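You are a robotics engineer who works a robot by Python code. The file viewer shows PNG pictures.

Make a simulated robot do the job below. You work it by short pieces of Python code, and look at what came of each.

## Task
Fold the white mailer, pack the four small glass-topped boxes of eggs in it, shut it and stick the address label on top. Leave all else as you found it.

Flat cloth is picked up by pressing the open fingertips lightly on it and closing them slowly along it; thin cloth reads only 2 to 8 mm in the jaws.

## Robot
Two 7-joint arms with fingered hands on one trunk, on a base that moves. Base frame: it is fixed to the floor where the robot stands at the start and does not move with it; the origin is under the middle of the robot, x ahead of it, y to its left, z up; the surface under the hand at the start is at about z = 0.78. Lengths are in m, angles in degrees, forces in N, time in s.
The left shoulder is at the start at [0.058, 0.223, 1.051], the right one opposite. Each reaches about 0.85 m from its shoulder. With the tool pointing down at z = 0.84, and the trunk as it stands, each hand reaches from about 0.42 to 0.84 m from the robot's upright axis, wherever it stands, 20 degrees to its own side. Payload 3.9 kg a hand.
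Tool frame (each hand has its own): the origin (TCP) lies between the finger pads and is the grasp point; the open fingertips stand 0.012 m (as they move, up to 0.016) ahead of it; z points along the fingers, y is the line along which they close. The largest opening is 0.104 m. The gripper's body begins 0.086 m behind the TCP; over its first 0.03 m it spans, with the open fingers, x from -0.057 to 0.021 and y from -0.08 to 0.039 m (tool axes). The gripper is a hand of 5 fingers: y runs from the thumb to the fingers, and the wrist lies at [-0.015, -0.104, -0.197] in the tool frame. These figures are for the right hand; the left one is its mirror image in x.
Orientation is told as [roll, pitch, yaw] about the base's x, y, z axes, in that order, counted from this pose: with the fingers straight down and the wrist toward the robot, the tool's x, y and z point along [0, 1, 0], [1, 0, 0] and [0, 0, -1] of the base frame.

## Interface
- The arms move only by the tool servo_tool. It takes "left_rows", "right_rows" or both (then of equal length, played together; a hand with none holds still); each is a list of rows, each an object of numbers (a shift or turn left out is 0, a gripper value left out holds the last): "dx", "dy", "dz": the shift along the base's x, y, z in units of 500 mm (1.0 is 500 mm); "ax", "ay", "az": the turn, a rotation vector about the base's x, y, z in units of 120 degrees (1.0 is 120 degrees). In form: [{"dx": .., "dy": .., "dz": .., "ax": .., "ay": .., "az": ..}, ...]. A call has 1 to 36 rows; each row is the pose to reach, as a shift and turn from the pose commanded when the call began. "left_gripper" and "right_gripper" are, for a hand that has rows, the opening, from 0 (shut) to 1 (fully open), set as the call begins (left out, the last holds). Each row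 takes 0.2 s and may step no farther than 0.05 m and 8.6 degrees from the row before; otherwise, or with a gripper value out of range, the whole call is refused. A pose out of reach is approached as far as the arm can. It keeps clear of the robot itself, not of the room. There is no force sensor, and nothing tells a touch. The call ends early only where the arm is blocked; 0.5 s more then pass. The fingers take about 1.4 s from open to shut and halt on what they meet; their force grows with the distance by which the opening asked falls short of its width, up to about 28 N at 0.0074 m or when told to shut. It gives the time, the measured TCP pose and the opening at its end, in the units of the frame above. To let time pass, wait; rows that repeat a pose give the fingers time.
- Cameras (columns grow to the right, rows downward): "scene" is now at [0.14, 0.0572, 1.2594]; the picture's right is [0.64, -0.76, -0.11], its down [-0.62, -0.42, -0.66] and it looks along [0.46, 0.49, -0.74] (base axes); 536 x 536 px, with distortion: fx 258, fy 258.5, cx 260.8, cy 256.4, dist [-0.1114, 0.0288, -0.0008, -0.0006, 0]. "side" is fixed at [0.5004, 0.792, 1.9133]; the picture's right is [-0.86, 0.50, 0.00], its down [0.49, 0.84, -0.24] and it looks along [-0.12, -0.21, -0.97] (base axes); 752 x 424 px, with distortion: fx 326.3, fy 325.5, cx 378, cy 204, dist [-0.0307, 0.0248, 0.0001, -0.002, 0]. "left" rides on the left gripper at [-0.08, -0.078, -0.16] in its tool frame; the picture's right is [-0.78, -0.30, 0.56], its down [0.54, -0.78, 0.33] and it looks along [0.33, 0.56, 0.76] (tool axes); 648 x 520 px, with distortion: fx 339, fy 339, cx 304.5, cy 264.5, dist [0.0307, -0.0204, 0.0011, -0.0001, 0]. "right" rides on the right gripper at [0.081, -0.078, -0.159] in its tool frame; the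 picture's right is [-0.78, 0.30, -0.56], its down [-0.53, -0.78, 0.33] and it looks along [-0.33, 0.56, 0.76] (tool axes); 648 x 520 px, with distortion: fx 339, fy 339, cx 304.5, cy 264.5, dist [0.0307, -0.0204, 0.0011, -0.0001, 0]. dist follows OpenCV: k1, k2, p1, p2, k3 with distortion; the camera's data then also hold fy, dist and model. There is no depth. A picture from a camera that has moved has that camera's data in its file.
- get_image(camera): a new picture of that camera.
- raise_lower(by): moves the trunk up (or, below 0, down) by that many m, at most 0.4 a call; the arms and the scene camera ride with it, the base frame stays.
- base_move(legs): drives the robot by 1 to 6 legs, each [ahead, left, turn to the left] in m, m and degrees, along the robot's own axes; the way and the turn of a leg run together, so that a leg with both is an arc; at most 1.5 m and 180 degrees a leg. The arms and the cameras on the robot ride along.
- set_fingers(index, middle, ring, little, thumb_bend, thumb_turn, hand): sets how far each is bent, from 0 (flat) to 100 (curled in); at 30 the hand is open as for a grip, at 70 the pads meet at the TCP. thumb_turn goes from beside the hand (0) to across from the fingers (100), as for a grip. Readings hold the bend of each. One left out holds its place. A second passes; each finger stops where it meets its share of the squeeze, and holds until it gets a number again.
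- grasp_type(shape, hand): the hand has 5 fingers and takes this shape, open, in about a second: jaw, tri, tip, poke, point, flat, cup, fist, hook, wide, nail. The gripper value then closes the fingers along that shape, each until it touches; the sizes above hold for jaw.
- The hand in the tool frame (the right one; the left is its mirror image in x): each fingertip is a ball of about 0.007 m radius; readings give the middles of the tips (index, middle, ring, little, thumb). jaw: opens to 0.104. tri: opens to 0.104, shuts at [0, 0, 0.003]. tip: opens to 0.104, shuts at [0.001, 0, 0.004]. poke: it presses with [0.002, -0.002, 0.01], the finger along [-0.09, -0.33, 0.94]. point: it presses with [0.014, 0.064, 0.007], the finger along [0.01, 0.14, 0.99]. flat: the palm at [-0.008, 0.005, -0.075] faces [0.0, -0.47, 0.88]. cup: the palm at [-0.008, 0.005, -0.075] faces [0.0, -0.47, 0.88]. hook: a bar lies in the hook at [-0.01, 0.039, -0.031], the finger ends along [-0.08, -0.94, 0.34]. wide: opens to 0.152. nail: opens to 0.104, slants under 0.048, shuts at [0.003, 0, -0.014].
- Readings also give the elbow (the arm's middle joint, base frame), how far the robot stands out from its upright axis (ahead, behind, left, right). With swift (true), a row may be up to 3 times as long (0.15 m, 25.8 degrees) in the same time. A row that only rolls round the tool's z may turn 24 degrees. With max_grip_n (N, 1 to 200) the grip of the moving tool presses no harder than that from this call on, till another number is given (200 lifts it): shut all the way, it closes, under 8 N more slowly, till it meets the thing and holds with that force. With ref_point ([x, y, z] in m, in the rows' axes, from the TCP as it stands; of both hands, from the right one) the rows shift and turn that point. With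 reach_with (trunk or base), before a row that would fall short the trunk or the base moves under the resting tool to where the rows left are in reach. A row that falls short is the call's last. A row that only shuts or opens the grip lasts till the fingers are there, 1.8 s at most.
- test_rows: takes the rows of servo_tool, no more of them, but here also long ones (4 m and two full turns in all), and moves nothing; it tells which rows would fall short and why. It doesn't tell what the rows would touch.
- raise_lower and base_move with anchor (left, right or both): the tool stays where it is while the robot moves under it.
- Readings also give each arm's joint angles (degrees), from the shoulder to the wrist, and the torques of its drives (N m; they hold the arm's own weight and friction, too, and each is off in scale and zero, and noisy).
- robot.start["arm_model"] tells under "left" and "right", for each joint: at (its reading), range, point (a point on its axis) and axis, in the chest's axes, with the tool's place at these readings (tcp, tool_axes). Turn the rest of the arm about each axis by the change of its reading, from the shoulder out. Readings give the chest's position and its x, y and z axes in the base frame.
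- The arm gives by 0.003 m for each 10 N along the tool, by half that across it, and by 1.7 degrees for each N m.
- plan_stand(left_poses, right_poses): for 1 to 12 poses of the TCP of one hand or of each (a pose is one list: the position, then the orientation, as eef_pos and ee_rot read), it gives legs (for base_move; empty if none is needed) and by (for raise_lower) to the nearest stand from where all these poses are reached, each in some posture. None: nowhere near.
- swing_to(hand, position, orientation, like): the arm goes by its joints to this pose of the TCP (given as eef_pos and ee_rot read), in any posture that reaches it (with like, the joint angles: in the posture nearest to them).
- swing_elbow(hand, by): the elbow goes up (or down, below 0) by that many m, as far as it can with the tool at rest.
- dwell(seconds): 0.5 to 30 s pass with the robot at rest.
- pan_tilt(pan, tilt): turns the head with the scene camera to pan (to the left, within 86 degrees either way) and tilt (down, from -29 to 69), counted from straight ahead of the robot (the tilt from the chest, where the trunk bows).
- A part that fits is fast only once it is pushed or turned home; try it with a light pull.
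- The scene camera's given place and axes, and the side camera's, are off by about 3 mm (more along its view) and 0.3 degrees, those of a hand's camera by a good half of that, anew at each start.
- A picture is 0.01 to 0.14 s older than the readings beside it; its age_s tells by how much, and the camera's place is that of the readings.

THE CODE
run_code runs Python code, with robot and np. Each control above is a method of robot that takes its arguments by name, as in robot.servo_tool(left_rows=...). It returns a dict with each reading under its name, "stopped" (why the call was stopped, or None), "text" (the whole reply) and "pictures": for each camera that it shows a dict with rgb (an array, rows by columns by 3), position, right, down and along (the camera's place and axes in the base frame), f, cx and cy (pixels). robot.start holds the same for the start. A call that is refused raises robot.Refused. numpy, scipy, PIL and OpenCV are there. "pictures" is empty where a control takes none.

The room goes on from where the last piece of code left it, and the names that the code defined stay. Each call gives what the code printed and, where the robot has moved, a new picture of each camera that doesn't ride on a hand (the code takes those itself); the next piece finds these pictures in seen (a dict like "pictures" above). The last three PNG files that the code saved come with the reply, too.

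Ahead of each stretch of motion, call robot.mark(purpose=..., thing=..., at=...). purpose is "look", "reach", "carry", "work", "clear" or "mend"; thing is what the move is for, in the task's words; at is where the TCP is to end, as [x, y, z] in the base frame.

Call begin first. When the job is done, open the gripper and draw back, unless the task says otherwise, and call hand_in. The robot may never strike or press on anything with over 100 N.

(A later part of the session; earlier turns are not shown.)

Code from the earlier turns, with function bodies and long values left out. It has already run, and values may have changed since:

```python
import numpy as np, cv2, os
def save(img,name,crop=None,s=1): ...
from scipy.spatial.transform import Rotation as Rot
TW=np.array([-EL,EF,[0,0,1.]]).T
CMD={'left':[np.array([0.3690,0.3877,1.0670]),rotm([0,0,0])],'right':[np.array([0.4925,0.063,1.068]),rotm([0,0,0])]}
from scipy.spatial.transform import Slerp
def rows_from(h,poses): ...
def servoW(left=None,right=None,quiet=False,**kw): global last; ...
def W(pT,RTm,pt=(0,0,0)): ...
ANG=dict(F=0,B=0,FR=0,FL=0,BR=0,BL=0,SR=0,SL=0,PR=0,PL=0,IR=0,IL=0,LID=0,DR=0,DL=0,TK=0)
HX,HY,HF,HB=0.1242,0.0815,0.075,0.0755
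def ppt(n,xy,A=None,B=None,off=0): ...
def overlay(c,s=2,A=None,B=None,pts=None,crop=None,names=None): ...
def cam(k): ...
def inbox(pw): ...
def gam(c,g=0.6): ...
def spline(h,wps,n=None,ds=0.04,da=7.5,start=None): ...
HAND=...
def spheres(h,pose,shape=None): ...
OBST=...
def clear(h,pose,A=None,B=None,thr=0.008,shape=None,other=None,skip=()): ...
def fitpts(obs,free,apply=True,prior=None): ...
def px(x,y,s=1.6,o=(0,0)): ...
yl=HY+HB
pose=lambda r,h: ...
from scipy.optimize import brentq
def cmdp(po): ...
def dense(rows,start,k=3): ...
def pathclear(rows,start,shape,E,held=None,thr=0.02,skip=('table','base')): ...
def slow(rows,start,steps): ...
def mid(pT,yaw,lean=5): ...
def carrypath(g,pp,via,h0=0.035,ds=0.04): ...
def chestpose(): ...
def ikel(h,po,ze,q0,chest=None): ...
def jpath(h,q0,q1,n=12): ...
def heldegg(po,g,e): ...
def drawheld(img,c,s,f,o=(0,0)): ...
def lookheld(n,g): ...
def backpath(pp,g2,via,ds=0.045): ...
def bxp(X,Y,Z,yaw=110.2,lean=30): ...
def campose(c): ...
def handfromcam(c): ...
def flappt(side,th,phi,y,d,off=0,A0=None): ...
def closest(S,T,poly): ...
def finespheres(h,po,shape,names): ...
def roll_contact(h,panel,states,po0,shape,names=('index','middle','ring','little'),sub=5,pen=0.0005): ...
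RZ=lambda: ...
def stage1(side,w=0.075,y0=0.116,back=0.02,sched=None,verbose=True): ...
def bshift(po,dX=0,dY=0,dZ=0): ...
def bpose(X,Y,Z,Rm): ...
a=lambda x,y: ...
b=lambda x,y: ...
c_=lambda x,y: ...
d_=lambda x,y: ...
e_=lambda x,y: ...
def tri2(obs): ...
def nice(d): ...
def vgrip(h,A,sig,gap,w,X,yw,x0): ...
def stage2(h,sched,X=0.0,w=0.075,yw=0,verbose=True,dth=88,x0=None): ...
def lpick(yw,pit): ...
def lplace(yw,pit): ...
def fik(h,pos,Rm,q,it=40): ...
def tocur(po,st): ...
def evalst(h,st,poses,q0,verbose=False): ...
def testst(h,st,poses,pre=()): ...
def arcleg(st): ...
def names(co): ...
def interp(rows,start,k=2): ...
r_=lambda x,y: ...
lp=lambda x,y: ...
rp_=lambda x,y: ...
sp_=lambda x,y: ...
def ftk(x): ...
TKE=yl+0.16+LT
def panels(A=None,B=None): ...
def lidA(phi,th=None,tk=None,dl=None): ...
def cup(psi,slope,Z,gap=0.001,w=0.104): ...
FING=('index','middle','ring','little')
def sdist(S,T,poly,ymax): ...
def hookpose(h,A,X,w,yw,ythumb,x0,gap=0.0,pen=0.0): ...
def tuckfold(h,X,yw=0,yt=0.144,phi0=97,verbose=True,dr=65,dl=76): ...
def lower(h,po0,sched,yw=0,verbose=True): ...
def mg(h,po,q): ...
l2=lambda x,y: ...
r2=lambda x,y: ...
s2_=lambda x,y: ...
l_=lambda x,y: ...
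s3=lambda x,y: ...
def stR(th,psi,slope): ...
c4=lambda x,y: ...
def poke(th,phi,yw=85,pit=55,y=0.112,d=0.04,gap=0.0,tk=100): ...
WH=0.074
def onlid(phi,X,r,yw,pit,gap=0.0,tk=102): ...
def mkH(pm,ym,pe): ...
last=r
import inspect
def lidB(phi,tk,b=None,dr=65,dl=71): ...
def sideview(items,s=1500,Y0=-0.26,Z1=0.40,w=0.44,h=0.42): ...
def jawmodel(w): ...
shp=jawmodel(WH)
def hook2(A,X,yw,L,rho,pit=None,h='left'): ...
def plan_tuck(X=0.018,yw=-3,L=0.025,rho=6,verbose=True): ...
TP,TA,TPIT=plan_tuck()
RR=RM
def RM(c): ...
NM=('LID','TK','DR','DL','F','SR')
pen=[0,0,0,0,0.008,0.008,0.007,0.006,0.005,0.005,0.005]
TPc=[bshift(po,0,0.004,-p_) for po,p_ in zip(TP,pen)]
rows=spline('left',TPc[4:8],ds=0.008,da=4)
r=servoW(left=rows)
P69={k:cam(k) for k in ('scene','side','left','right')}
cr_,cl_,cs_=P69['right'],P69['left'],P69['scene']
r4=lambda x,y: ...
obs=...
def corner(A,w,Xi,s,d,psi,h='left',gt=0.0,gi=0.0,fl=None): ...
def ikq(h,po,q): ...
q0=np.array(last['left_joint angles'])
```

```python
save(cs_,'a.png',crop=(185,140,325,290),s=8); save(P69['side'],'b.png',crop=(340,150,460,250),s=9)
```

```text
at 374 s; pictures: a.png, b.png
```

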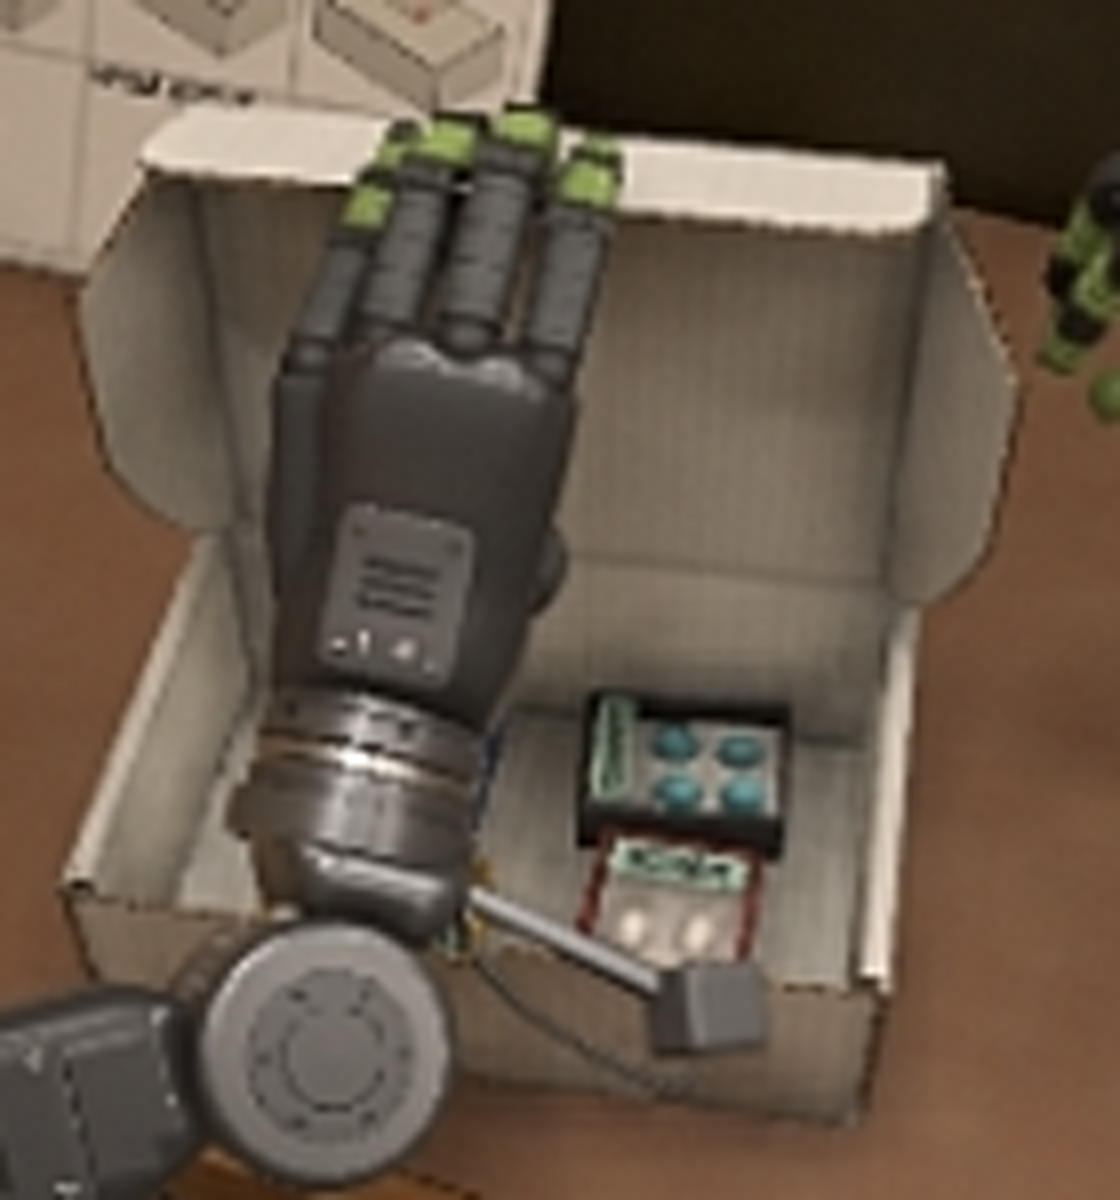

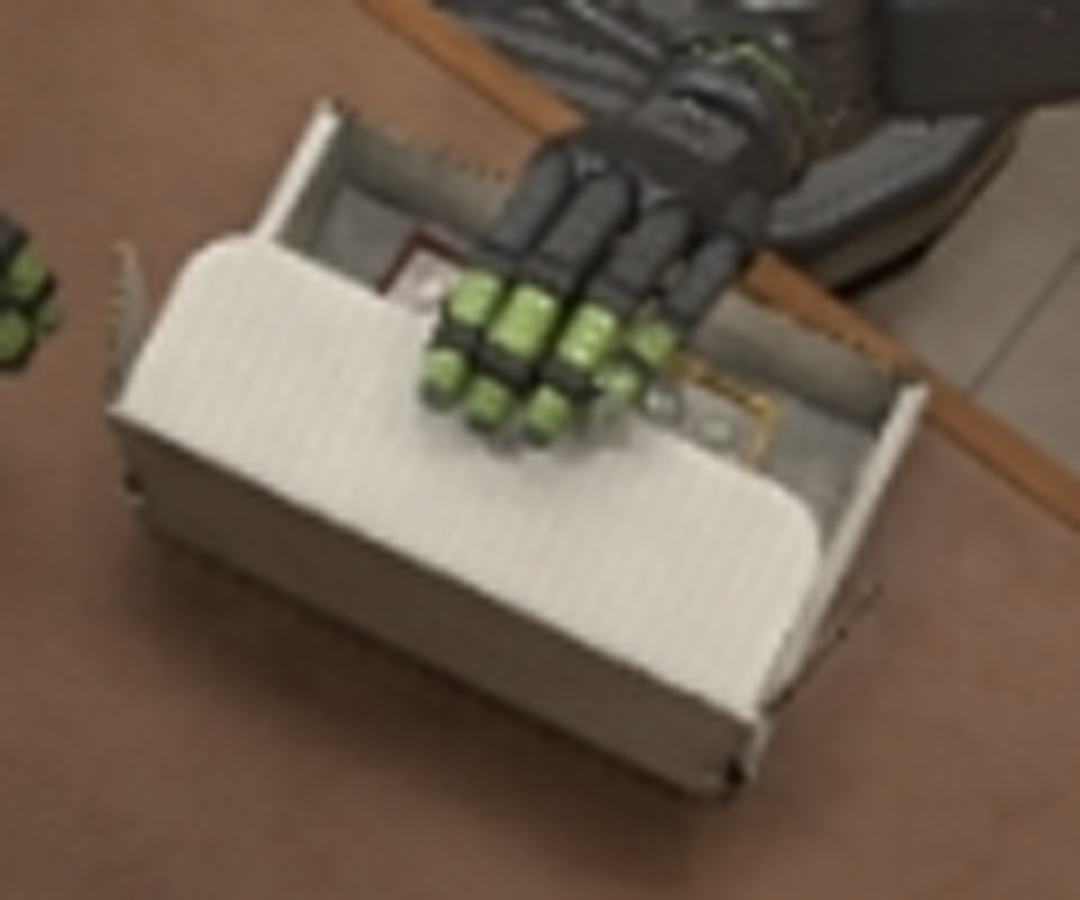

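```python
s8=lambda x,y:px(x,y,8,(185,140)); d9=lambda x,y:px(x,y,9,(340,150)); cd_=P69['side']
obs2=obs+[(cs_,s8(80,295),'DL',(-0.18,yl+0.130)),(cs_,s8(108,468),'DL',(-0.18,yl+0.068)),(cs_,s8(1017,380),'DR',(0.18,yl+0.130)),(cs_,s8(943,168),'LID',(0.1142,yl+0.16)),
  (cs_,s8(888,992),'F',(0.1225,-HY-HF)),(cs_,s8(63,893),'F',(-0.1225,-HY-HF)),(cs_,s8(858,1125),'F',(0.1225,-HY)),(cs_,s8(700,212),'TK',(-0.09,TKE),(0.09,TKE)),(cs_,s8(220,175),'TK',(-0.09,TKE),(0.09,TKE)),
  (cd_,d9(110,410),'LID',(0.1142,yl+0.16)),(cd_,d9(765,724),'LID',(-0.1142,yl+0.16)),(cd_,d9(882,590),'DL',(-0.18,yl+0.130)),(cd_,d9(120,245),'DR',(0.18,yl+0.130)),(cd_,d9(930,385),'F',(-0.1225,-HY-HF)),(cd_,d9(322,100),'F',(0.1225,-HY-HF))]
fitpts(obs2,['u','v','yaw','B','LID','TK','DR','DL'],prior=[5,5,2,3,20,20,10,20])
print('phi',180-ANG['B']-ANG['LID'])
save(overlay(cs_,8,crop=(185,140,325,290),names=NM+('SL','PL','PR','B')),'a.png'); save(overlay(cr_,4,crop=(160,110,360,430),names=NM+('SL','PL','PR','B')),'b.png')
```

```text
{'u': -0.4297, 'v': 0.4908, 'yaw': 12.0027, 'B': 84.8746, 'LID': 3.3328, 'TK': 75.0314, 'DR': 66.9441, 'DL': 73.7101} res [ 0.1 -1.5 -0.3  2.2 -1.1 -2.6  0.6  0.3 -1.1 -1.6  0.8  2.4 -0.6 -2.   2.3  2.3  1.9 -1.4  1.3 -0.3  0.6  0.   1.   0.1 -0.1 -1.7  0.1  1.5  0.2 -1.  -0.7 -0.1  0.3 -0.4 -1.  -0.5 -0.8  0.5 -1.1
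  0.9 -1.8 -1.2 -1.2  1.5  0.2]
phi 91.79260696469008
at 374 s; pictures: a.png, b.png
```

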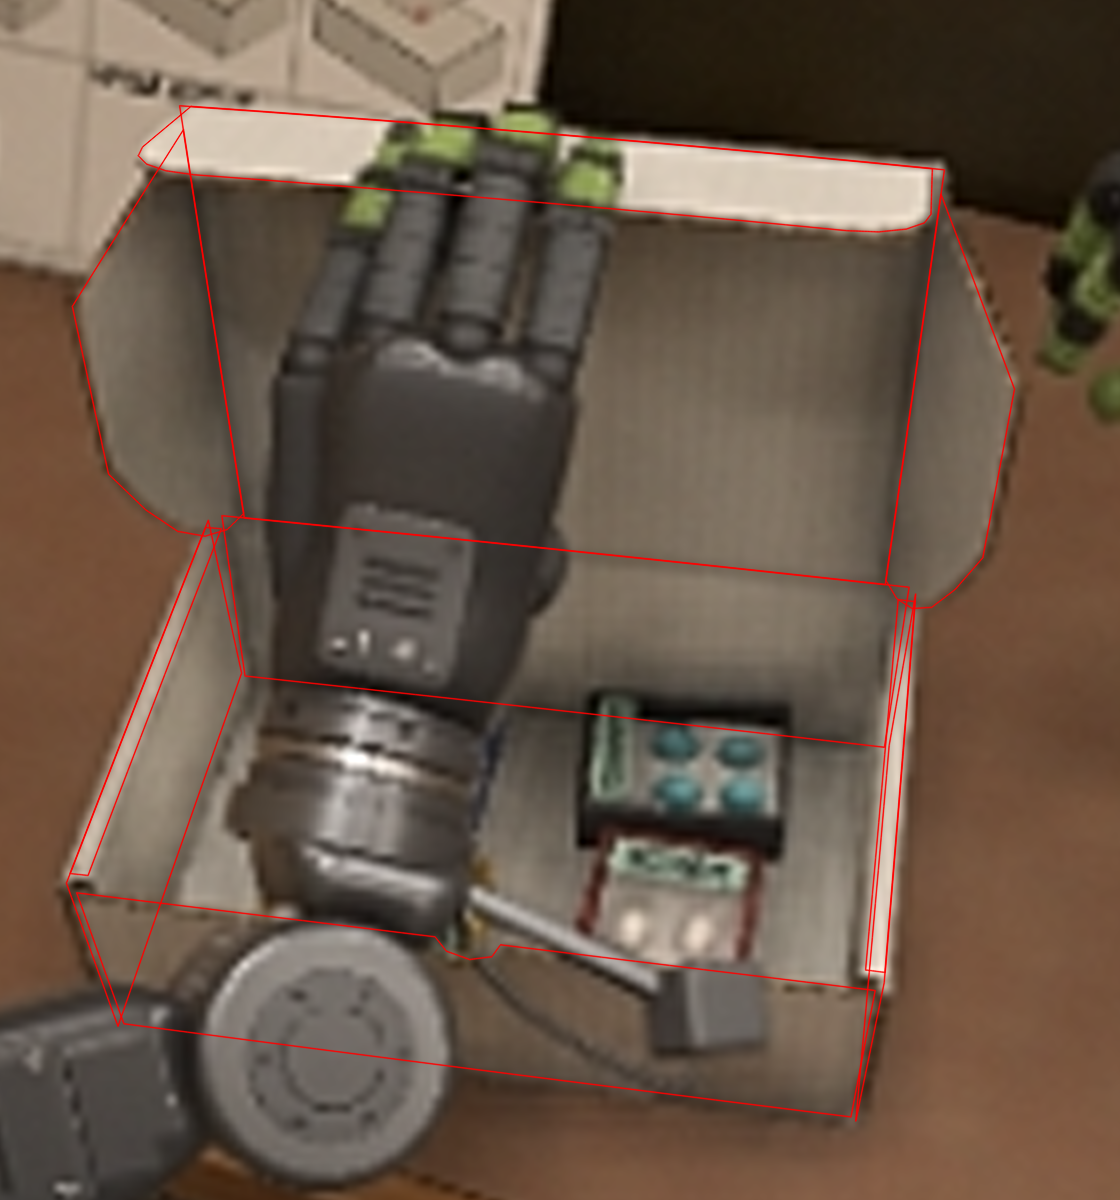

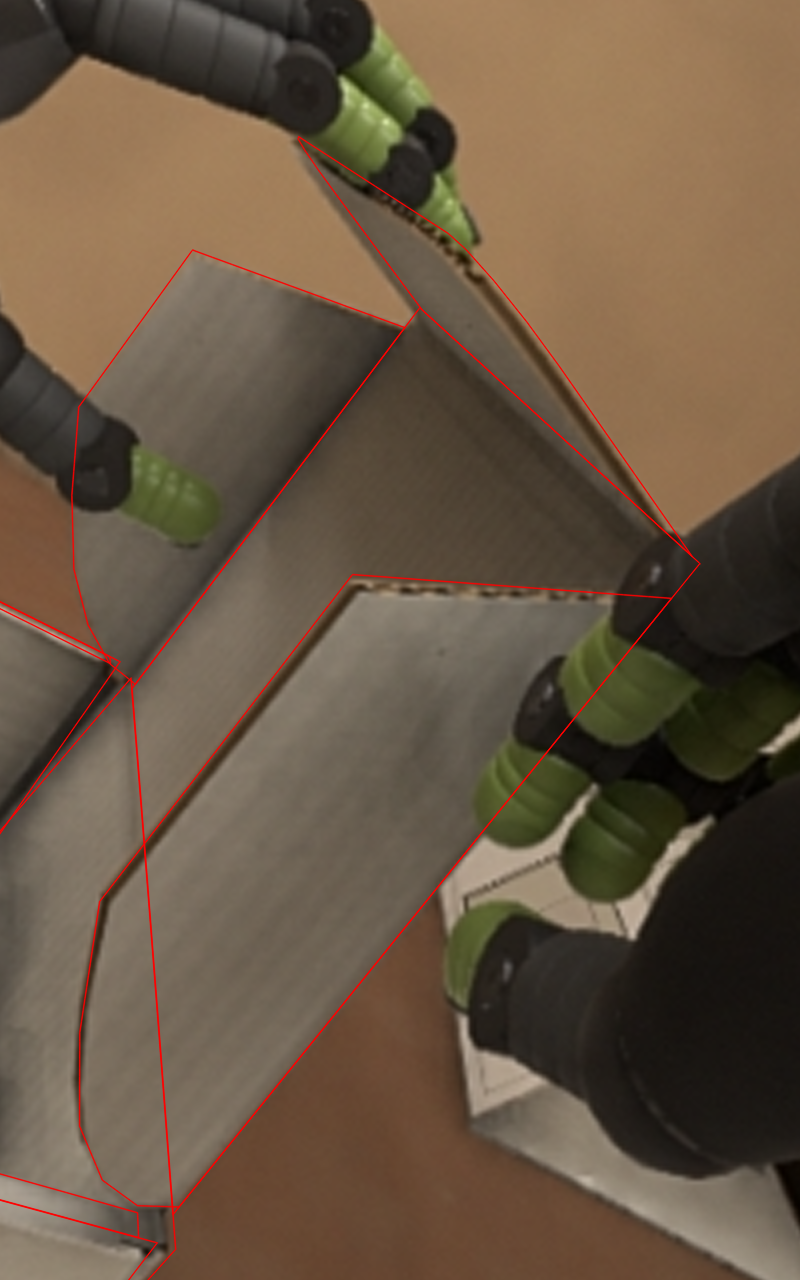

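```python
def lidC(phi,tk,dr,dl,b=None):
    A=dict(ANG); A['B']=b if b is not None else float(np.clip(85+(92-phi)*0.55,84.5,89.5)); A['LID']=180-phi-A['B']; A['TK']=tk; A['DR']=dr; A['DL']=dl; return A
now=pose(last,'left')
def fingrep(po,A,shape=None,h='left'):
    r_=[]
    for f in FING:
        S,lab=finespheres(h,po,shape or shp,(f,)); d,q,n,i=closest(S,*panels(A)['TK']); r_.append((f[0],round(d*1000),lab[i][1],round(q[0]*1000),round((q[1]-yl-0.16)*1000)))
    return r_
print(fingrep(now,ANG))
st=[(lidC(91.8,76.5,67,73),RR(-3,85,6))]+[(lidC(91.3,tk,67,73),RR(-3,pit,rho)) for tk,pit,rho in ((86,81,5),(96,78,4),(105,76,3))]
o1,info=roll_contact('left','TK',st,now,shp,names=('index','middle','ring'),pen=0.0)
for (A,_),po in zip(st,o1): print(round(A['TK']),np.round(inbox(po[0]),4),fingrep(po,A),{k:v for k,v in nice(clear('left',po,A,shape=shp,thr=0.02)).items() if not k.endswith('TK')})
print(np.round(inbox(now[0]),4),np.round(inbox(CMD['left'][0]),4))
AK=lidC(90,95,98,98); K3,y3=corner(AK,WH,-0.068,0.054,0.053,-36); print(y3,np.round(inbox(K3[0]),3),fingrep(K3,AK))
def tips(po,h='left',shape=None): 
    sp=spheres(h,po,shape or shp); return np.round(inbox(TW@sp['index'][0,:3]),3),np.round(inbox(TW@sp['thumb'][0,:3]),3)
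print(tips(K3))
itip=HAND[shp]['index'][0,:3]*[-1,1,1]
def rollY(po,deg): return TW@RZ()@Rot.from_euler('y',deg,degrees=True).as_matrix()@RZ().T@TW.T@po[1]
A55=lidC(91,54,67,73)
PRE=W(ppt('TK',(-0.084,yl+0.16+0.054),A55,off=-0.009-0.010),TW.T@rollY(K3,13),itip)
print(tips(PRE),fingrep(PRE,A55),nice(clear('left',PRE,A55,shape=shp,thr=0.02)))
```

```text
[('i', -2, 17, 19, 67), ('m', 0, 0, 3, 49), ('r', 2, 0, -14, 53), ('l', -1, 5, -31, 67)]
76 [0.0088 0.0403 0.2145] [('i', 0, 19, 19, 67), ('m', 2, 0, 3, 49), ('r', 4, 0, -14, 52), ('l', 1, 5, -31, 67)] {}
86 [0.009  0.0341 0.2065] [('i', 0, 0, 19, 48), ('m', 1, 0, 2, 46), ('r', 4, 0, -15, 49), ('l', 5, 6, -31, 67)] {}
96 [0.0096 0.0321 0.1987] [('i', 0, 0, 19, 46), ('m', 1, 0, 2, 44), ('r', 4, 0, -15, 47), ('l', 9, 0, -30, 60)] {}
105 [0.0101 0.0319 0.192 ] [('i', 0, 0, 19, 45), ('m', 0, 0, 2, 43), ('r', 4, 0, -15, 45), ('l', 10, 0, -30, 57)] {}
[0.0088 0.0402 0.2139] [0.008  0.0408 0.2126]
0.08981212683479127 [-0.096  0.032  0.205] [('i', 0, 0, -68, 54), ('m', 5, 0, -79, 42), ('r', 12, 0, -92, 33), ('l', 22, 0, -111, 34)]
(array([-0.068,  0.032,  0.24 ]), array([-0.116,  0.033,  0.165]))
(array([-0.084,  0.058,  0.283]), array([-0.148,  0.059,  0.221])) [('i', 10, 0, -84, 54), ('m', 24, 0, -93, 50), ('r', 37, 0, -104, 50), ('l', 49, 2, -109, 53)] {'thumb-DL': 14, 'index-TK': 10}
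at 374 s; pictures: none, as the robot has not moved
```

```python
RK=TW.T@K3[1]
PRE=W(ppt('TK',(-0.072,yl+0.16+0.056),A55,off=-0.009-0.011),TW.T@rollY(K3,19),itip)
print(tips(PRE),fingrep(PRE,A55),nice(clear('left',PRE,A55,shape=shp,thr=0.02)))
fold=[bshift(po,0,0,-0.002) for po in o1[1:]]
st=[(lidC(91.3,105,67,73),RR(-3,76,3))]+[(lidC(91.3,tk,67,73),RR(yw,pit,rho)) for tk,yw,pit,rho in ((85,-4,76,6),(68,-7,74,12))]
o2,info=roll_contact('left','TK',st,o1[-1],shp,names=FING,pen=0.0)
mid=W(ppt('TK',(-0.005,yl+0.16+0.052),A55,off=-0.009-0.008),RR(-12,71,26),itip)
mid2=W(ppt('TK',(-0.04,yl+0.16+0.056),A55,off=-0.009-0.016),Slerp([0,1],Rot.from_matrix([RR(-12,71,26),TW.T@PRE[1]]))(0.72).as_matrix(),itip)
rows1=spline('left',fold,ds=0.007,da=3)
rows2=spline('left',o2[1:]+[mid,mid2,PRE],ds=0.025,da=7.5,start=fold[-1])
print(len(rows1),len(rows2))
q=np.array(last['left_joint angles'])
for po in rows2:
    q,e,m,el=ikq('left',po,q)
    print(tips(po),round(m),np.round(q),nice(clear('left',po,A55,shape=shp,thr=0.012,other=CMD['right'])))
t=robot.test_rows(left_rows=rows_from('left',rows1+[rows1[-1]]+rows2)); print(t['text'][:200])
```

```text
(array([-0.072,  0.057,  0.285]), array([-0.142,  0.058,  0.23 ])) [('i', 11, 0, -72, 56), ('m', 25, 0, -80, 52), ('r', 40, 0, -90, 53), ('l', 51, 9, -104, 61)] {'thumb-DL': 13, 'index-TK': 11}
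4 9
(array([0.02 , 0.046, 0.253]), array([0.001, 0.023, 0.169])) 42 [ 38.  24. -60. 102. 110.  44. -88.] {'index-TK': 6, 'middle-TK': -1, 'ring-TK': -1, 'little-TK': 5}
(array([0.02 , 0.05 , 0.265]), array([-0.009,  0.025,  0.185])) 39 [ 42.  28. -60. 105. 121.  40. -98.] {'index-TK': -7, 'middle-TK': -4, 'ring-TK': 0, 'little-TK': -2}
(array([0.009, 0.055, 0.275]), array([-0.029,  0.028,  0.199])) 33 [ 55.  35. -72. 108. 131.  43. -99.] {'index-TK': -1, 'middle-TK': 8}
(array([-0.005,  0.059,  0.28 ]), array([-0.052,  0.031,  0.21 ])) 26 [ 70.  41. -85. 109. 138.  43. -96.] {'index-TK': 6}
(array([-0.014,  0.06 ,  0.285]), array([-0.068,  0.036,  0.218])) 31 [ 77.  45. -92. 107. 133.  34. -86.] {'index-TK': 11}
(array([-0.023,  0.06 ,  0.288]), array([-0.081,  0.042,  0.224])) 40 [ 79.  48. -91. 104. 123.  22. -74.] {}
(array([-0.033,  0.06 ,  0.289]), array([-0.096,  0.048,  0.228])) 45 [ 66.  48. -70.  99.  66.   3. -25.] {}
(array([-0.048,  0.06 ,  0.288]), array([-0.115,  0.054,  0.23 ])) 52 [ 82.  51. -89.  92.  33.  16.  16.] {'thumb-DL': 8}
(array([-0.072,  0.057,  0.285]), array([-0.142,  0.058,  0.23 ])) 60 [ 82.  51. -87.  84.   7.  27.  41.] {'index-TK': 11}
every row is in reach
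left fingertips at the last pose, as now bent (base frame): [[0.306, 0.672, 1.066], [0.311, 0.685, 1.076], [0.311, 0.698, 1.087], [0.304, 0.707, 1.103], [0.268, 0.731, 1.011]]
at 374 s; pictures: scene, side
```

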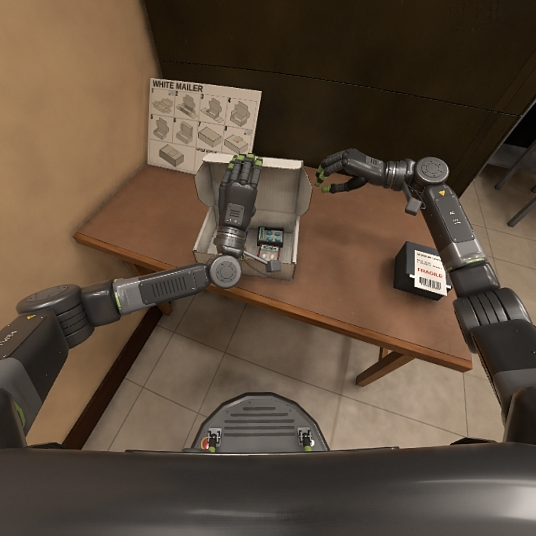

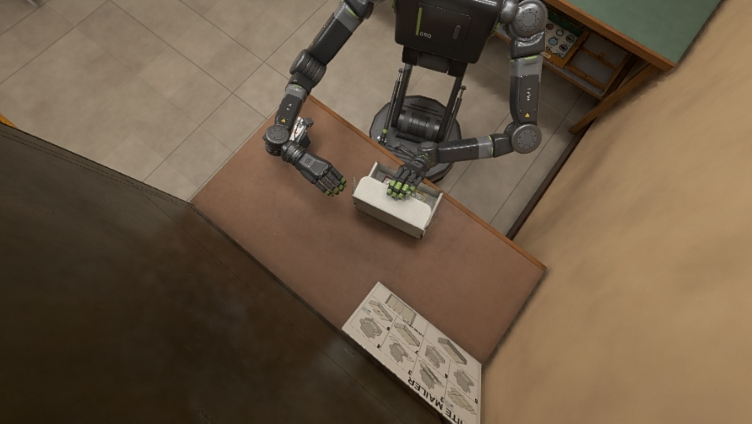

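```python
mid2=bshift(mid2,0,0,0.005)
rows2=spline('left',o2[1:]+[mid,mid2,bshift(PRE,0,0,0.002)],ds=0.025,da=7.0,start=fold[-1])
robot.mark(purpose='work',thing='tuck flap of the white mailer',at=[float(x) for x in fold[-1][0]])
r=servoW(left=rows1)
P70={k:cam(k) for k in ('scene','right')}
print(r['left_fingertips'])
robot.mark(purpose='reach',thing='left corner of the mailer lid (tuck and dust flap)',at=[float(x) for x in rows2[-1][0]])
r=servoW(left=rows2)
P71={k:cam(k) for k in ('scene','side','left','right')}
save(overlay(P70['right'],1.6,st[0][0],names=NM),'a.png'); save(overlay(P71['right'],1.6,A55,names=NM),'b.png'); save(overlay(P71['left'],1.6,A55,names=NM),'c.png')
```

```text
left err [-0.1987  0.289   0.2907] rot [ 0.5608 -0.0927  0.1378] w 0.075 q [50.1, 25.7, -79.4, 97.8, 111.6, 61.8, -74.4]
[[-0.0055, 0.0444, 0.0038], [0.0115, 0.045, 0.0035], [0.0262, 0.0435, 0.0002], [0.0408, 0.0457, -0.0136], [-0.0001, -0.0447, 0.0027]]
left err [ 0.4257 -0.9952  0.0814] rot [-0.2727 -0.2517 -0.0102] w 0.0743 q [54.4, 41.5, -41.6, 85.4, 126.5, -36.1, -96.4]
at 378 s; pictures: scene, side, a.png, b.png, c.png
```

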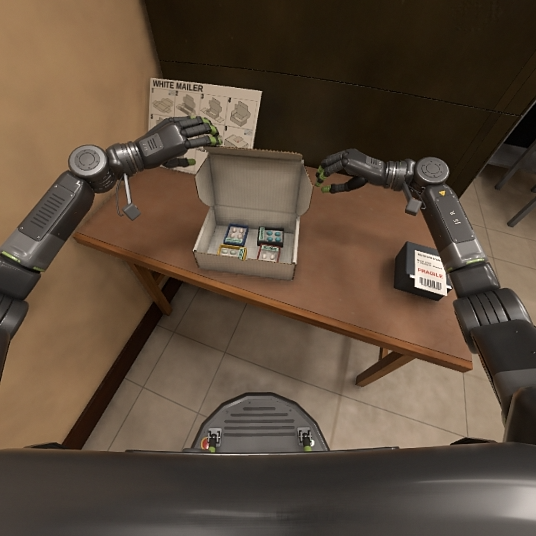

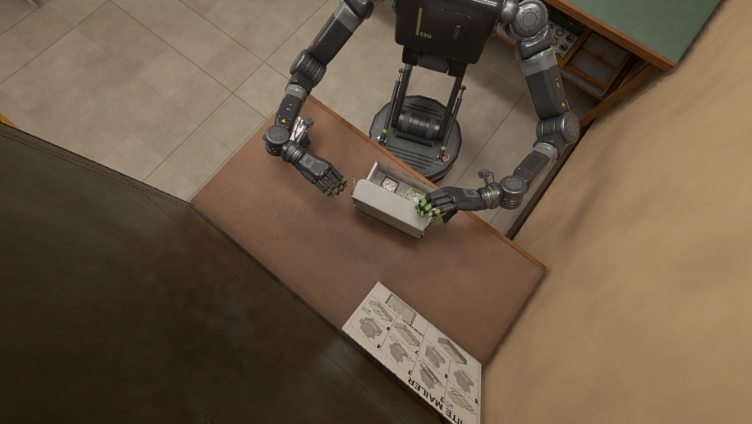

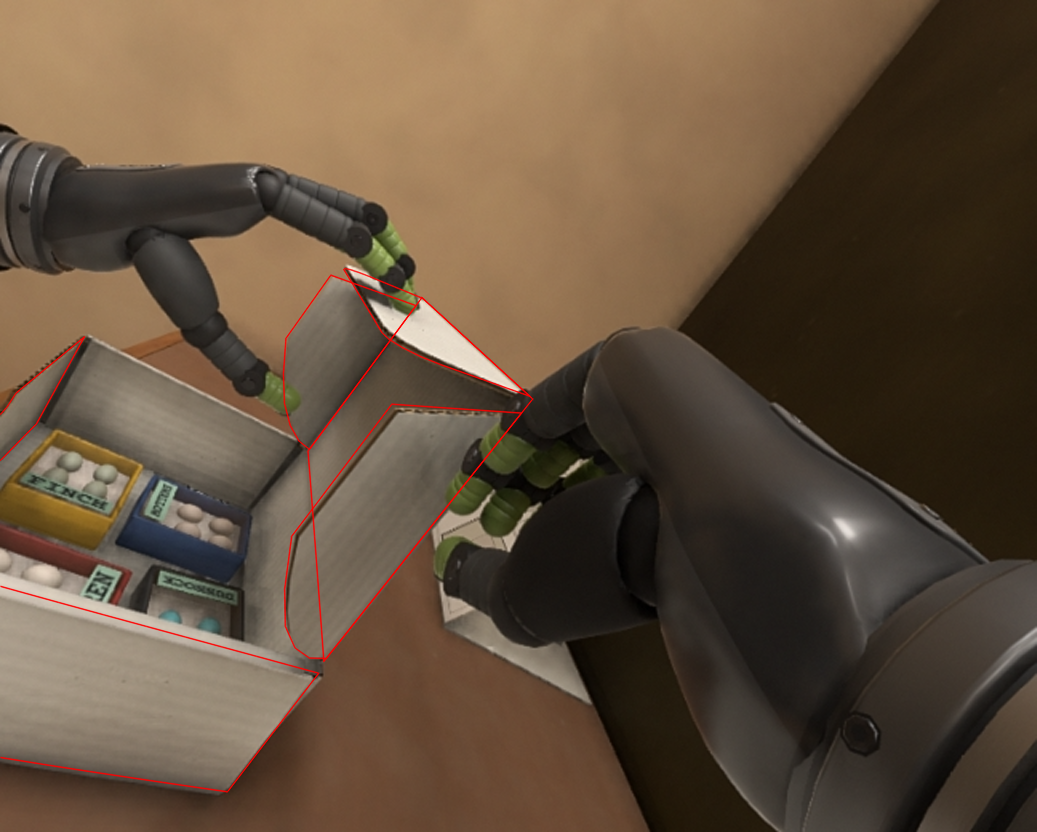

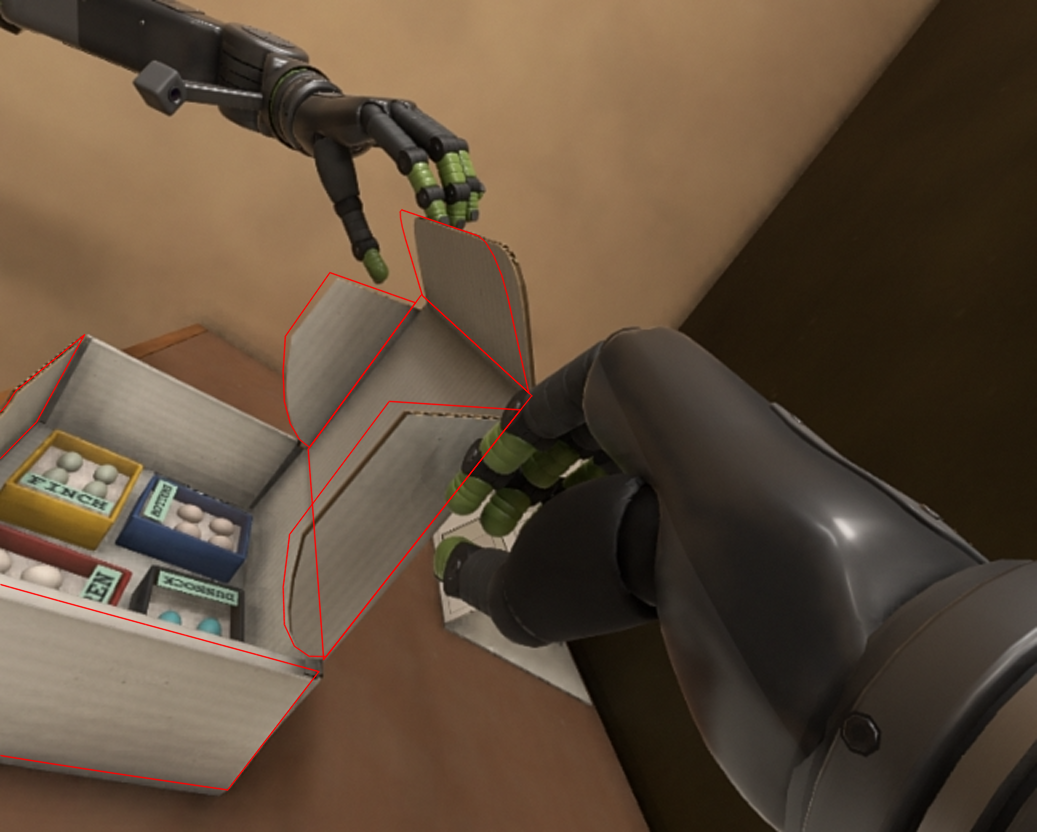

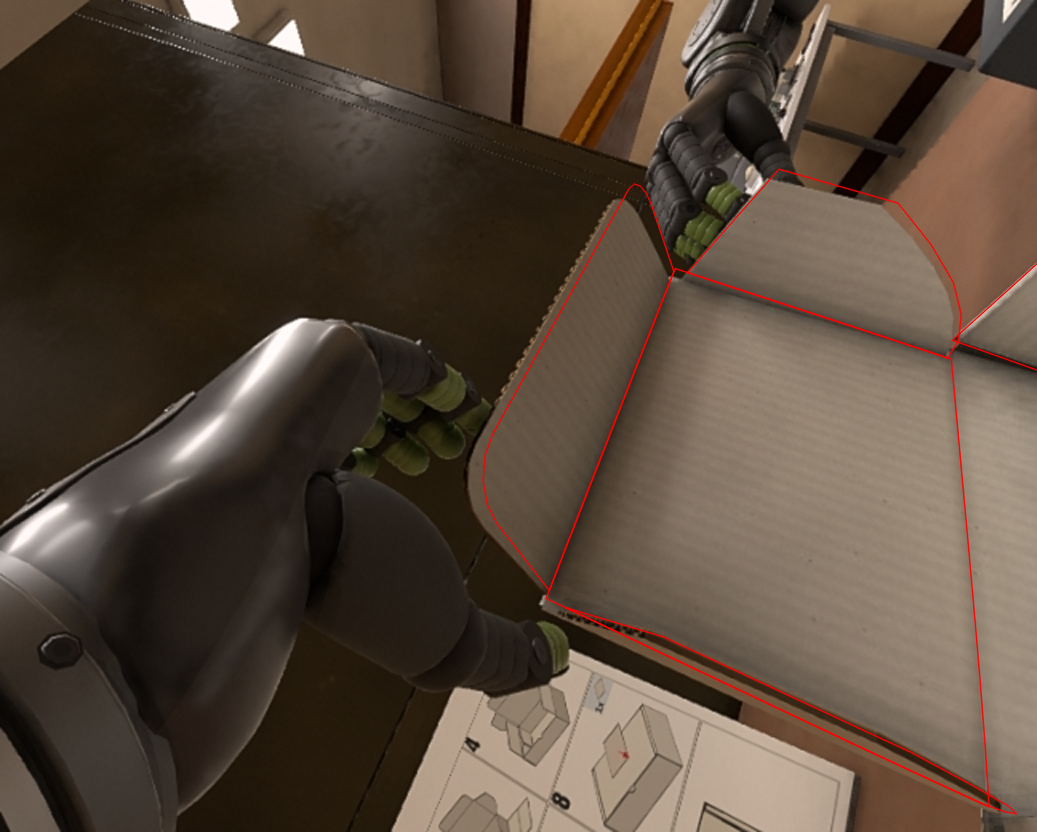

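```python
save(P71['left'],'a.png',crop=(280,90,648,520),s=3); save(P71['right'],'b.png',crop=(160,110,360,430),s=4); save(P71['scene'],'c.png',crop=(185,130,325,290),s=8)
```

```text
at 378 s; pictures: a.png, b.png, c.png
```

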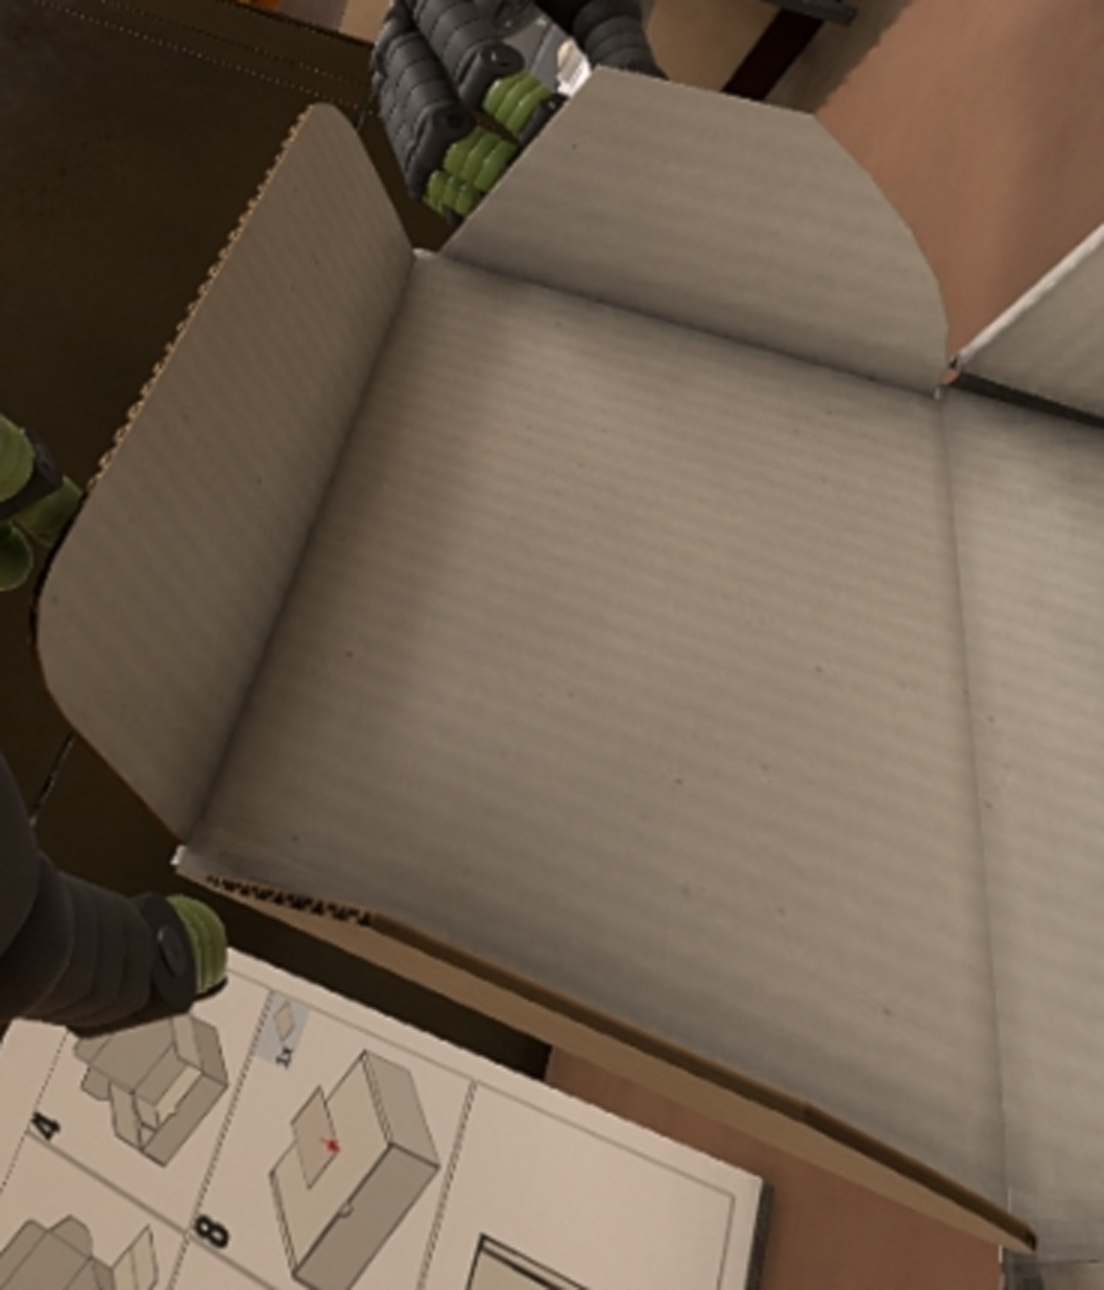

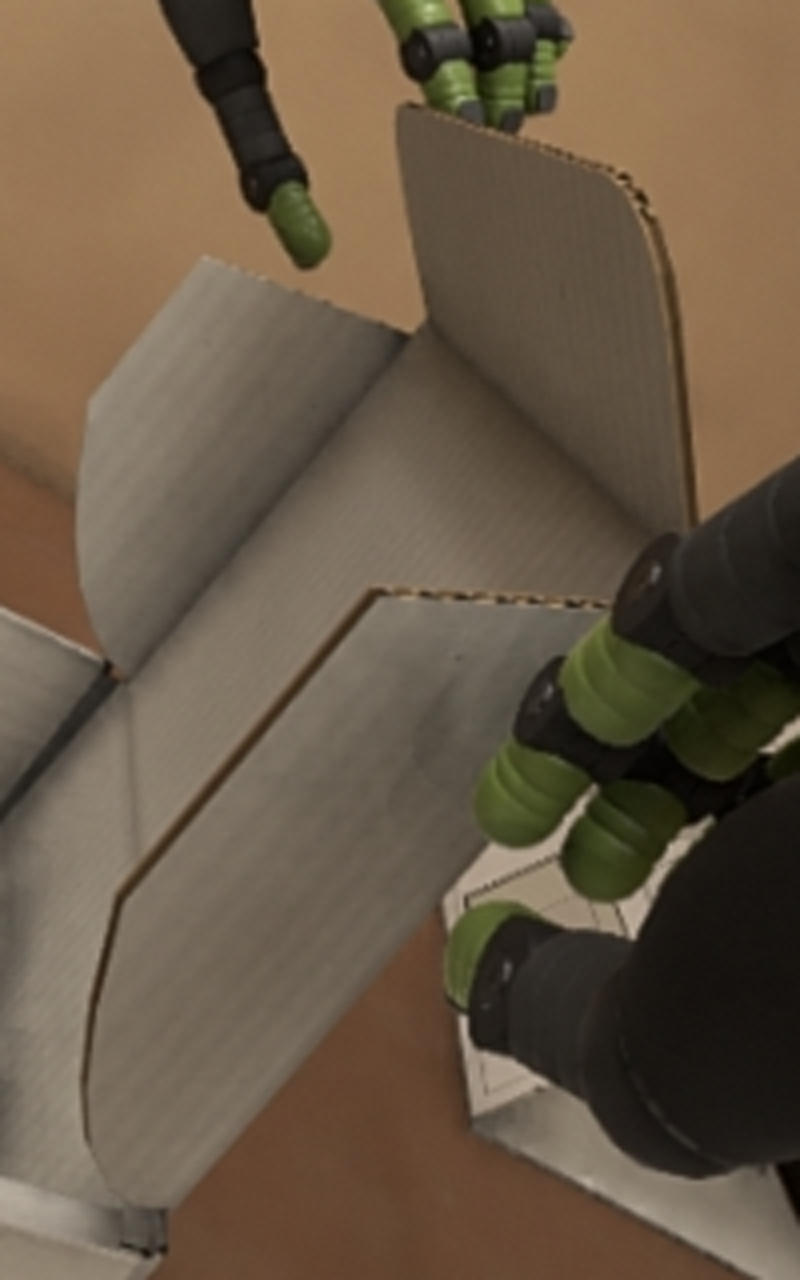

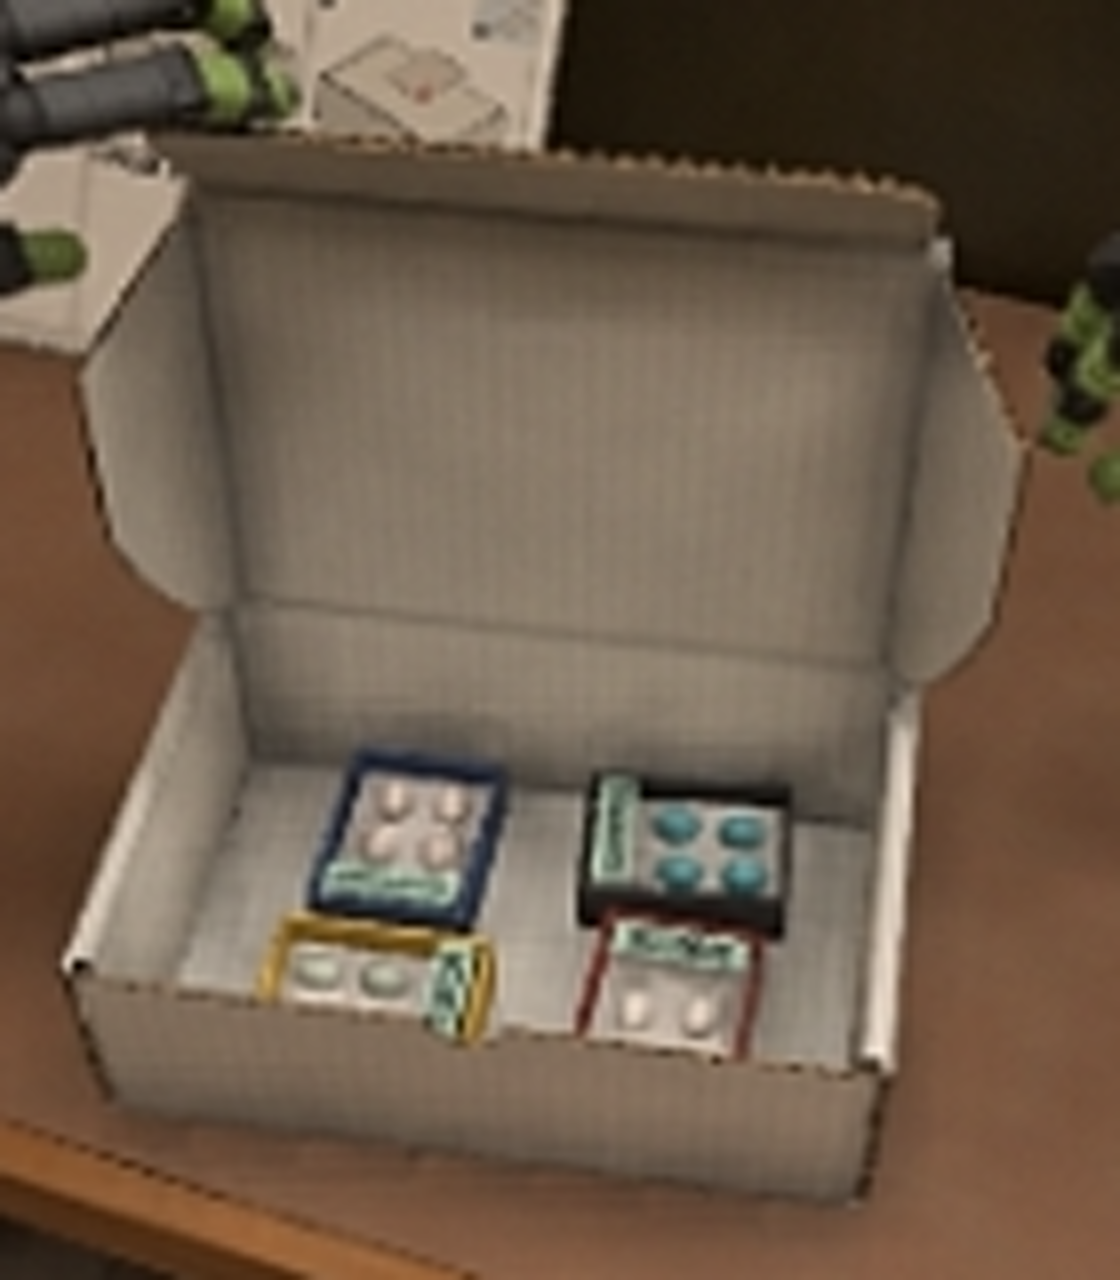

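```python
cr_,cl_,cs_=P71['right'],P71['left'],P71['scene']; l3=lambda x,y:px(x,y,3,(280,90)); s8=lambda x,y:px(x,y,8,(185,130))
ANG['TK']=46
obs=[(cr_,r4(374,592),'DR',(0.18,yl+0.130)),(cr_,r4(119,895),'DR',(0.18,yl+0.068)),(cr_,r4(205,258),'DL',(-0.18,yl+0.130)),(cr_,r4(89,403),'DL',(-0.18,yl+0.068)),(cr_,r4(408,333),'DL',(-0.1142,yl+0.152)),
     (cr_,r4(540,148),'TK',(-0.09,TKE),(0.09,TKE)),(cr_,r4(440,112),'TK',(-0.09,TKE),(0.09,TKE)),(cr_,r4(125,682),'LID',(-0.1142,yl)),
     (cl_,l3(597,68),'DR',(0.18,yl+0.130)),(cl_,l3(811,115),'DR',(0.18,yl+0.068)),(cl_,l3(440,253),'DR',(0.1142,yl+0.152)),(cl_,l3(938,397),'LID',(0.1142,yl)),(cl_,l3(172,863),'LID',(-0.1142,yl+0.16)),
     (cl_,l3(374,918),'DL',(-0.18,yl+0.130)),(cl_,l3(806,1109),'DL',(-0.18,yl+0.068)),(cl_,l3(220,265),'TK',(-0.09,TKE),(0.09,TKE)),(cl_,l3(120,440),'TK',(-0.09,TKE),(0.09,TKE)),
     (cs_,s8(80,375),'DL',(-0.18,yl+0.130)),(cs_,s8(110,542),'DL',(-0.18,yl+0.068)),(cs_,s8(1025,445),'DR',(0.18,yl+0.130)),(cs_,s8(948,242),'LID',(0.1142,yl+0.16)),
     (cs_,s8(888,1072),'F',(0.1225,-HY-HF)),(cs_,s8(65,973),'F',(-0.1225,-HY-HF)),(cs_,s8(858,1205),'F',(0.1225,-HY)),(cs_,s8(110,1100),'F',(-0.1225,-HY)),(cs_,s8(700,166),'TK',(-0.09,TKE),(0.09,TKE))]
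fitpts(obs,['u','v','yaw','B','LID','TK','DR','DL'],prior=[5,5,2,3,20,20,10,20])
print('phi',180-ANG['B']-ANG['LID'])
print(fingrep(pose(last,'left'),ANG),tips(pose(last,'left')))
print(nice(clear('right',CMD['right'],thr=0.05)))
```

```text
{'u': -0.4294, 'v': 0.4915, 'yaw': 11.5792, 'B': 85.6126, 'LID': 0.2918, 'TK': 50.4343, 'DR': 66.3997, 'DL': 75.448} res [ 3.9 -3.6  0.3  0.8  2.1 -2.   0.9 -0.2  3.5  0.5  1.7  0.8  2.9  1.4  0.4 -1.4  3.9  0.3  0.6  1.4  1.2  1.8  2.1  0.2 -1.6 -1.5  3.9  1.5 -0.8 -1.1  0.4 -0.9  0.8 -0.   0.2  1.1  0.4 -0.3 -1.5
  0.4  1.6 -0.1 -0.8 -0.5  1.8  0.4  0.9]
phi 94.09561885179613
[('i', -1, 0, -73, 67), ('m', 13, 0, -81, 65), ('r', 28, 0, -91, 66), ('l', 41, 0, -97, 65)] (array([-0.073,  0.055,  0.287]), array([-0.142,  0.055,  0.232]))
{'thumb-DR': 33, 'index-LID': 43, 'index-DR': 17, 'middle-LID': 35, 'middle-TK': 42, 'middle-DR': 23, 'ring-LID': 38, 'ring-TK': 44, 'ring-DR': 35, 'little-LID': 50, 'little-DR': 49}
at 378 s; pictures: none, as the robot has not moved
```

```python
def flapang(po,A,h='left',names=('thumb',),shape=None,fl='DL'):
    S,lab=finespheres(h,po,shape or shp,names)
    def f(a):
        B_=dict(A); B_[fl]=a; d,q,n,i=closest(S,*panels(B_)[fl]); return d,q,lab[i]
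    a=112
    while a>55 and f(a)[0]>0: a-=0.5
    d,q,lb=f(a); return a,round((abs(q[0])-0.1142)*1000),round((q[1]-yl)*1000),lb
def planD(psi0=-42,psi1=-50,Xi=-0.069,s0=0.056,phi1=64,verbose=True):
    AK=lidC(90.5,95,97,97); K,_=corner(AK,WH,Xi+0.002,0.054,0.053,psi0)
    A0=lidC(93.8,49,66,74,85.6); R_=lambda d_:TW.T@rollY(K,d_)
    L0=W(ppt('TK',(Xi-0.002,yl+0.16+s0),A0,off=-0.009),R_(18),itip)
    st=[(A0,R_(18))]+[(lidC(ph,tk,66,74,85.6),R_(d_)) for ph,tk,d_ in ((93,64,16),(92,77,11),(91,87,5),(90.5,95,0))]
    o,info=roll_contact('left','TK',st,L0,shp,names=('index',),pen=0.0); As=[s_[0] for s_ in st]
    Xc,sc=info[-1][0][0],info[-1][0][1]-yl-0.16
    st2=[st[-1]]
    for ph in np.linspace(90.5,phi1,6)[1:]:
        A=lidC(ph,95,97,97); f=(90.5-ph)/(90.5-phi1); K,_=corner(A,WH,Xc,sc,0.053,psi0+(psi1-psi0)*f); st2.append((A,TW.T@K[1]))
    o2,info2=roll_contact('left','TK',st2,o[-1],shp,names=('index',),pen=0.0)
    o+=o2[1:]; As+=[s_[0] for s_ in st2[1:]]
    if verbose:
        for A,po in zip(As,o): print(round(180-A['B']-A['LID']),round(A['TK']),tips(po),[x[1:] for x in fingrep(po,A)[:2]],flapang(po,A),{k:v for k,v in nice(clear('left',po,A,shape=shp,thr=0.015)).items() if not k.endswith(('TK','thumb-DL'))})
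    return o,As
DP,DA=planD()
rows=spline('left',DP,ds=0.012,da=5); t=robot.test_rows(left_rows=rows_from('left',rows)); print(len(rows),t['text'][:400])
```

```text
94 49 (array([-0.071,  0.065,  0.281]), array([-0.141,  0.065,  0.227])) [(0, 0, -71, 56), (15, 0, -78, 52)] (55.0, 39, 139, ('thumb', 0)) {}
93 64 (array([-0.071,  0.053,  0.269]), array([-0.14 ,  0.053,  0.213])) [(0, 0, -71, 54), (13, 0, -79, 46)] (70.0, 47, 135, ('thumb', 0)) {}
92 77 (array([-0.072,  0.045,  0.257]), array([-0.135,  0.045,  0.195])) [(0, 0, -72, 52), (10, 0, -80, 41)] (77.0, 50, 118, ('thumb', 0)) {}
91 87 (array([-0.073,  0.041,  0.248]), array([-0.129,  0.041,  0.179])) [(0, 0, -73, 50), (7, 0, -82, 38)] (84.0, 50, 103, ('thumb', 0)) {}
90 95 (array([-0.073,  0.039,  0.24 ]), array([-0.124,  0.039,  0.167])) [(0, 0, -73, 49), (4, 0, -83, 36)] (90.5, 49, 92, ('thumb', 0)) {}
85 95 (array([-0.074,  0.02 ,  0.236]), array([-0.118,  0.023,  0.158])) [(0, 0, -74, 49), (2, 0, -84, 35)] (96.5, 52, 88, ('thumb', 0)) {}
80 95 (array([-0.074,  0.005,  0.229]), array([-0.118,  0.015,  0.153])) [(0, 0, -74, 48), (2, 0, -83, 34)] (96.5, 52, 88, ('thumb', 0)) {}
75 95 (array([-0.074, -0.009,  0.221]), array([-0.118,  0.008,  0.146])) [(0, 0, -74, 48), (2, 0, -83, 34)] (96.5, 52, 88, ('thumb', 0)) {}
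69 95 (array([-0.074, -0.022,  0.212]), array([-0.118,  0.002,  0.139])) [(0, 0, -74, 48), (1, 0, -82, 33)] (96.5, 52, 88, ('thumb', 0)) {}
64 95 (array([-0.074, -0.034,  0.202]), array([-0.118, -0.003,  0.131])) [(0, 0, -74, 48), (1, 0, -82, 32)] (96.5, 52, 88, ('thumb', 0)) {}
13 every row is in reach
left fingertips at the last pose, as now bent (base frame): [[0.231, 0.624, 0.984], [0.236, 0.637, 0.992], [0.238, 0.651, 1.001], [0.23, 0.666, 1.013], [0.232, 0.677, 0.912]]
at 378 s; pictures: scene, side
```

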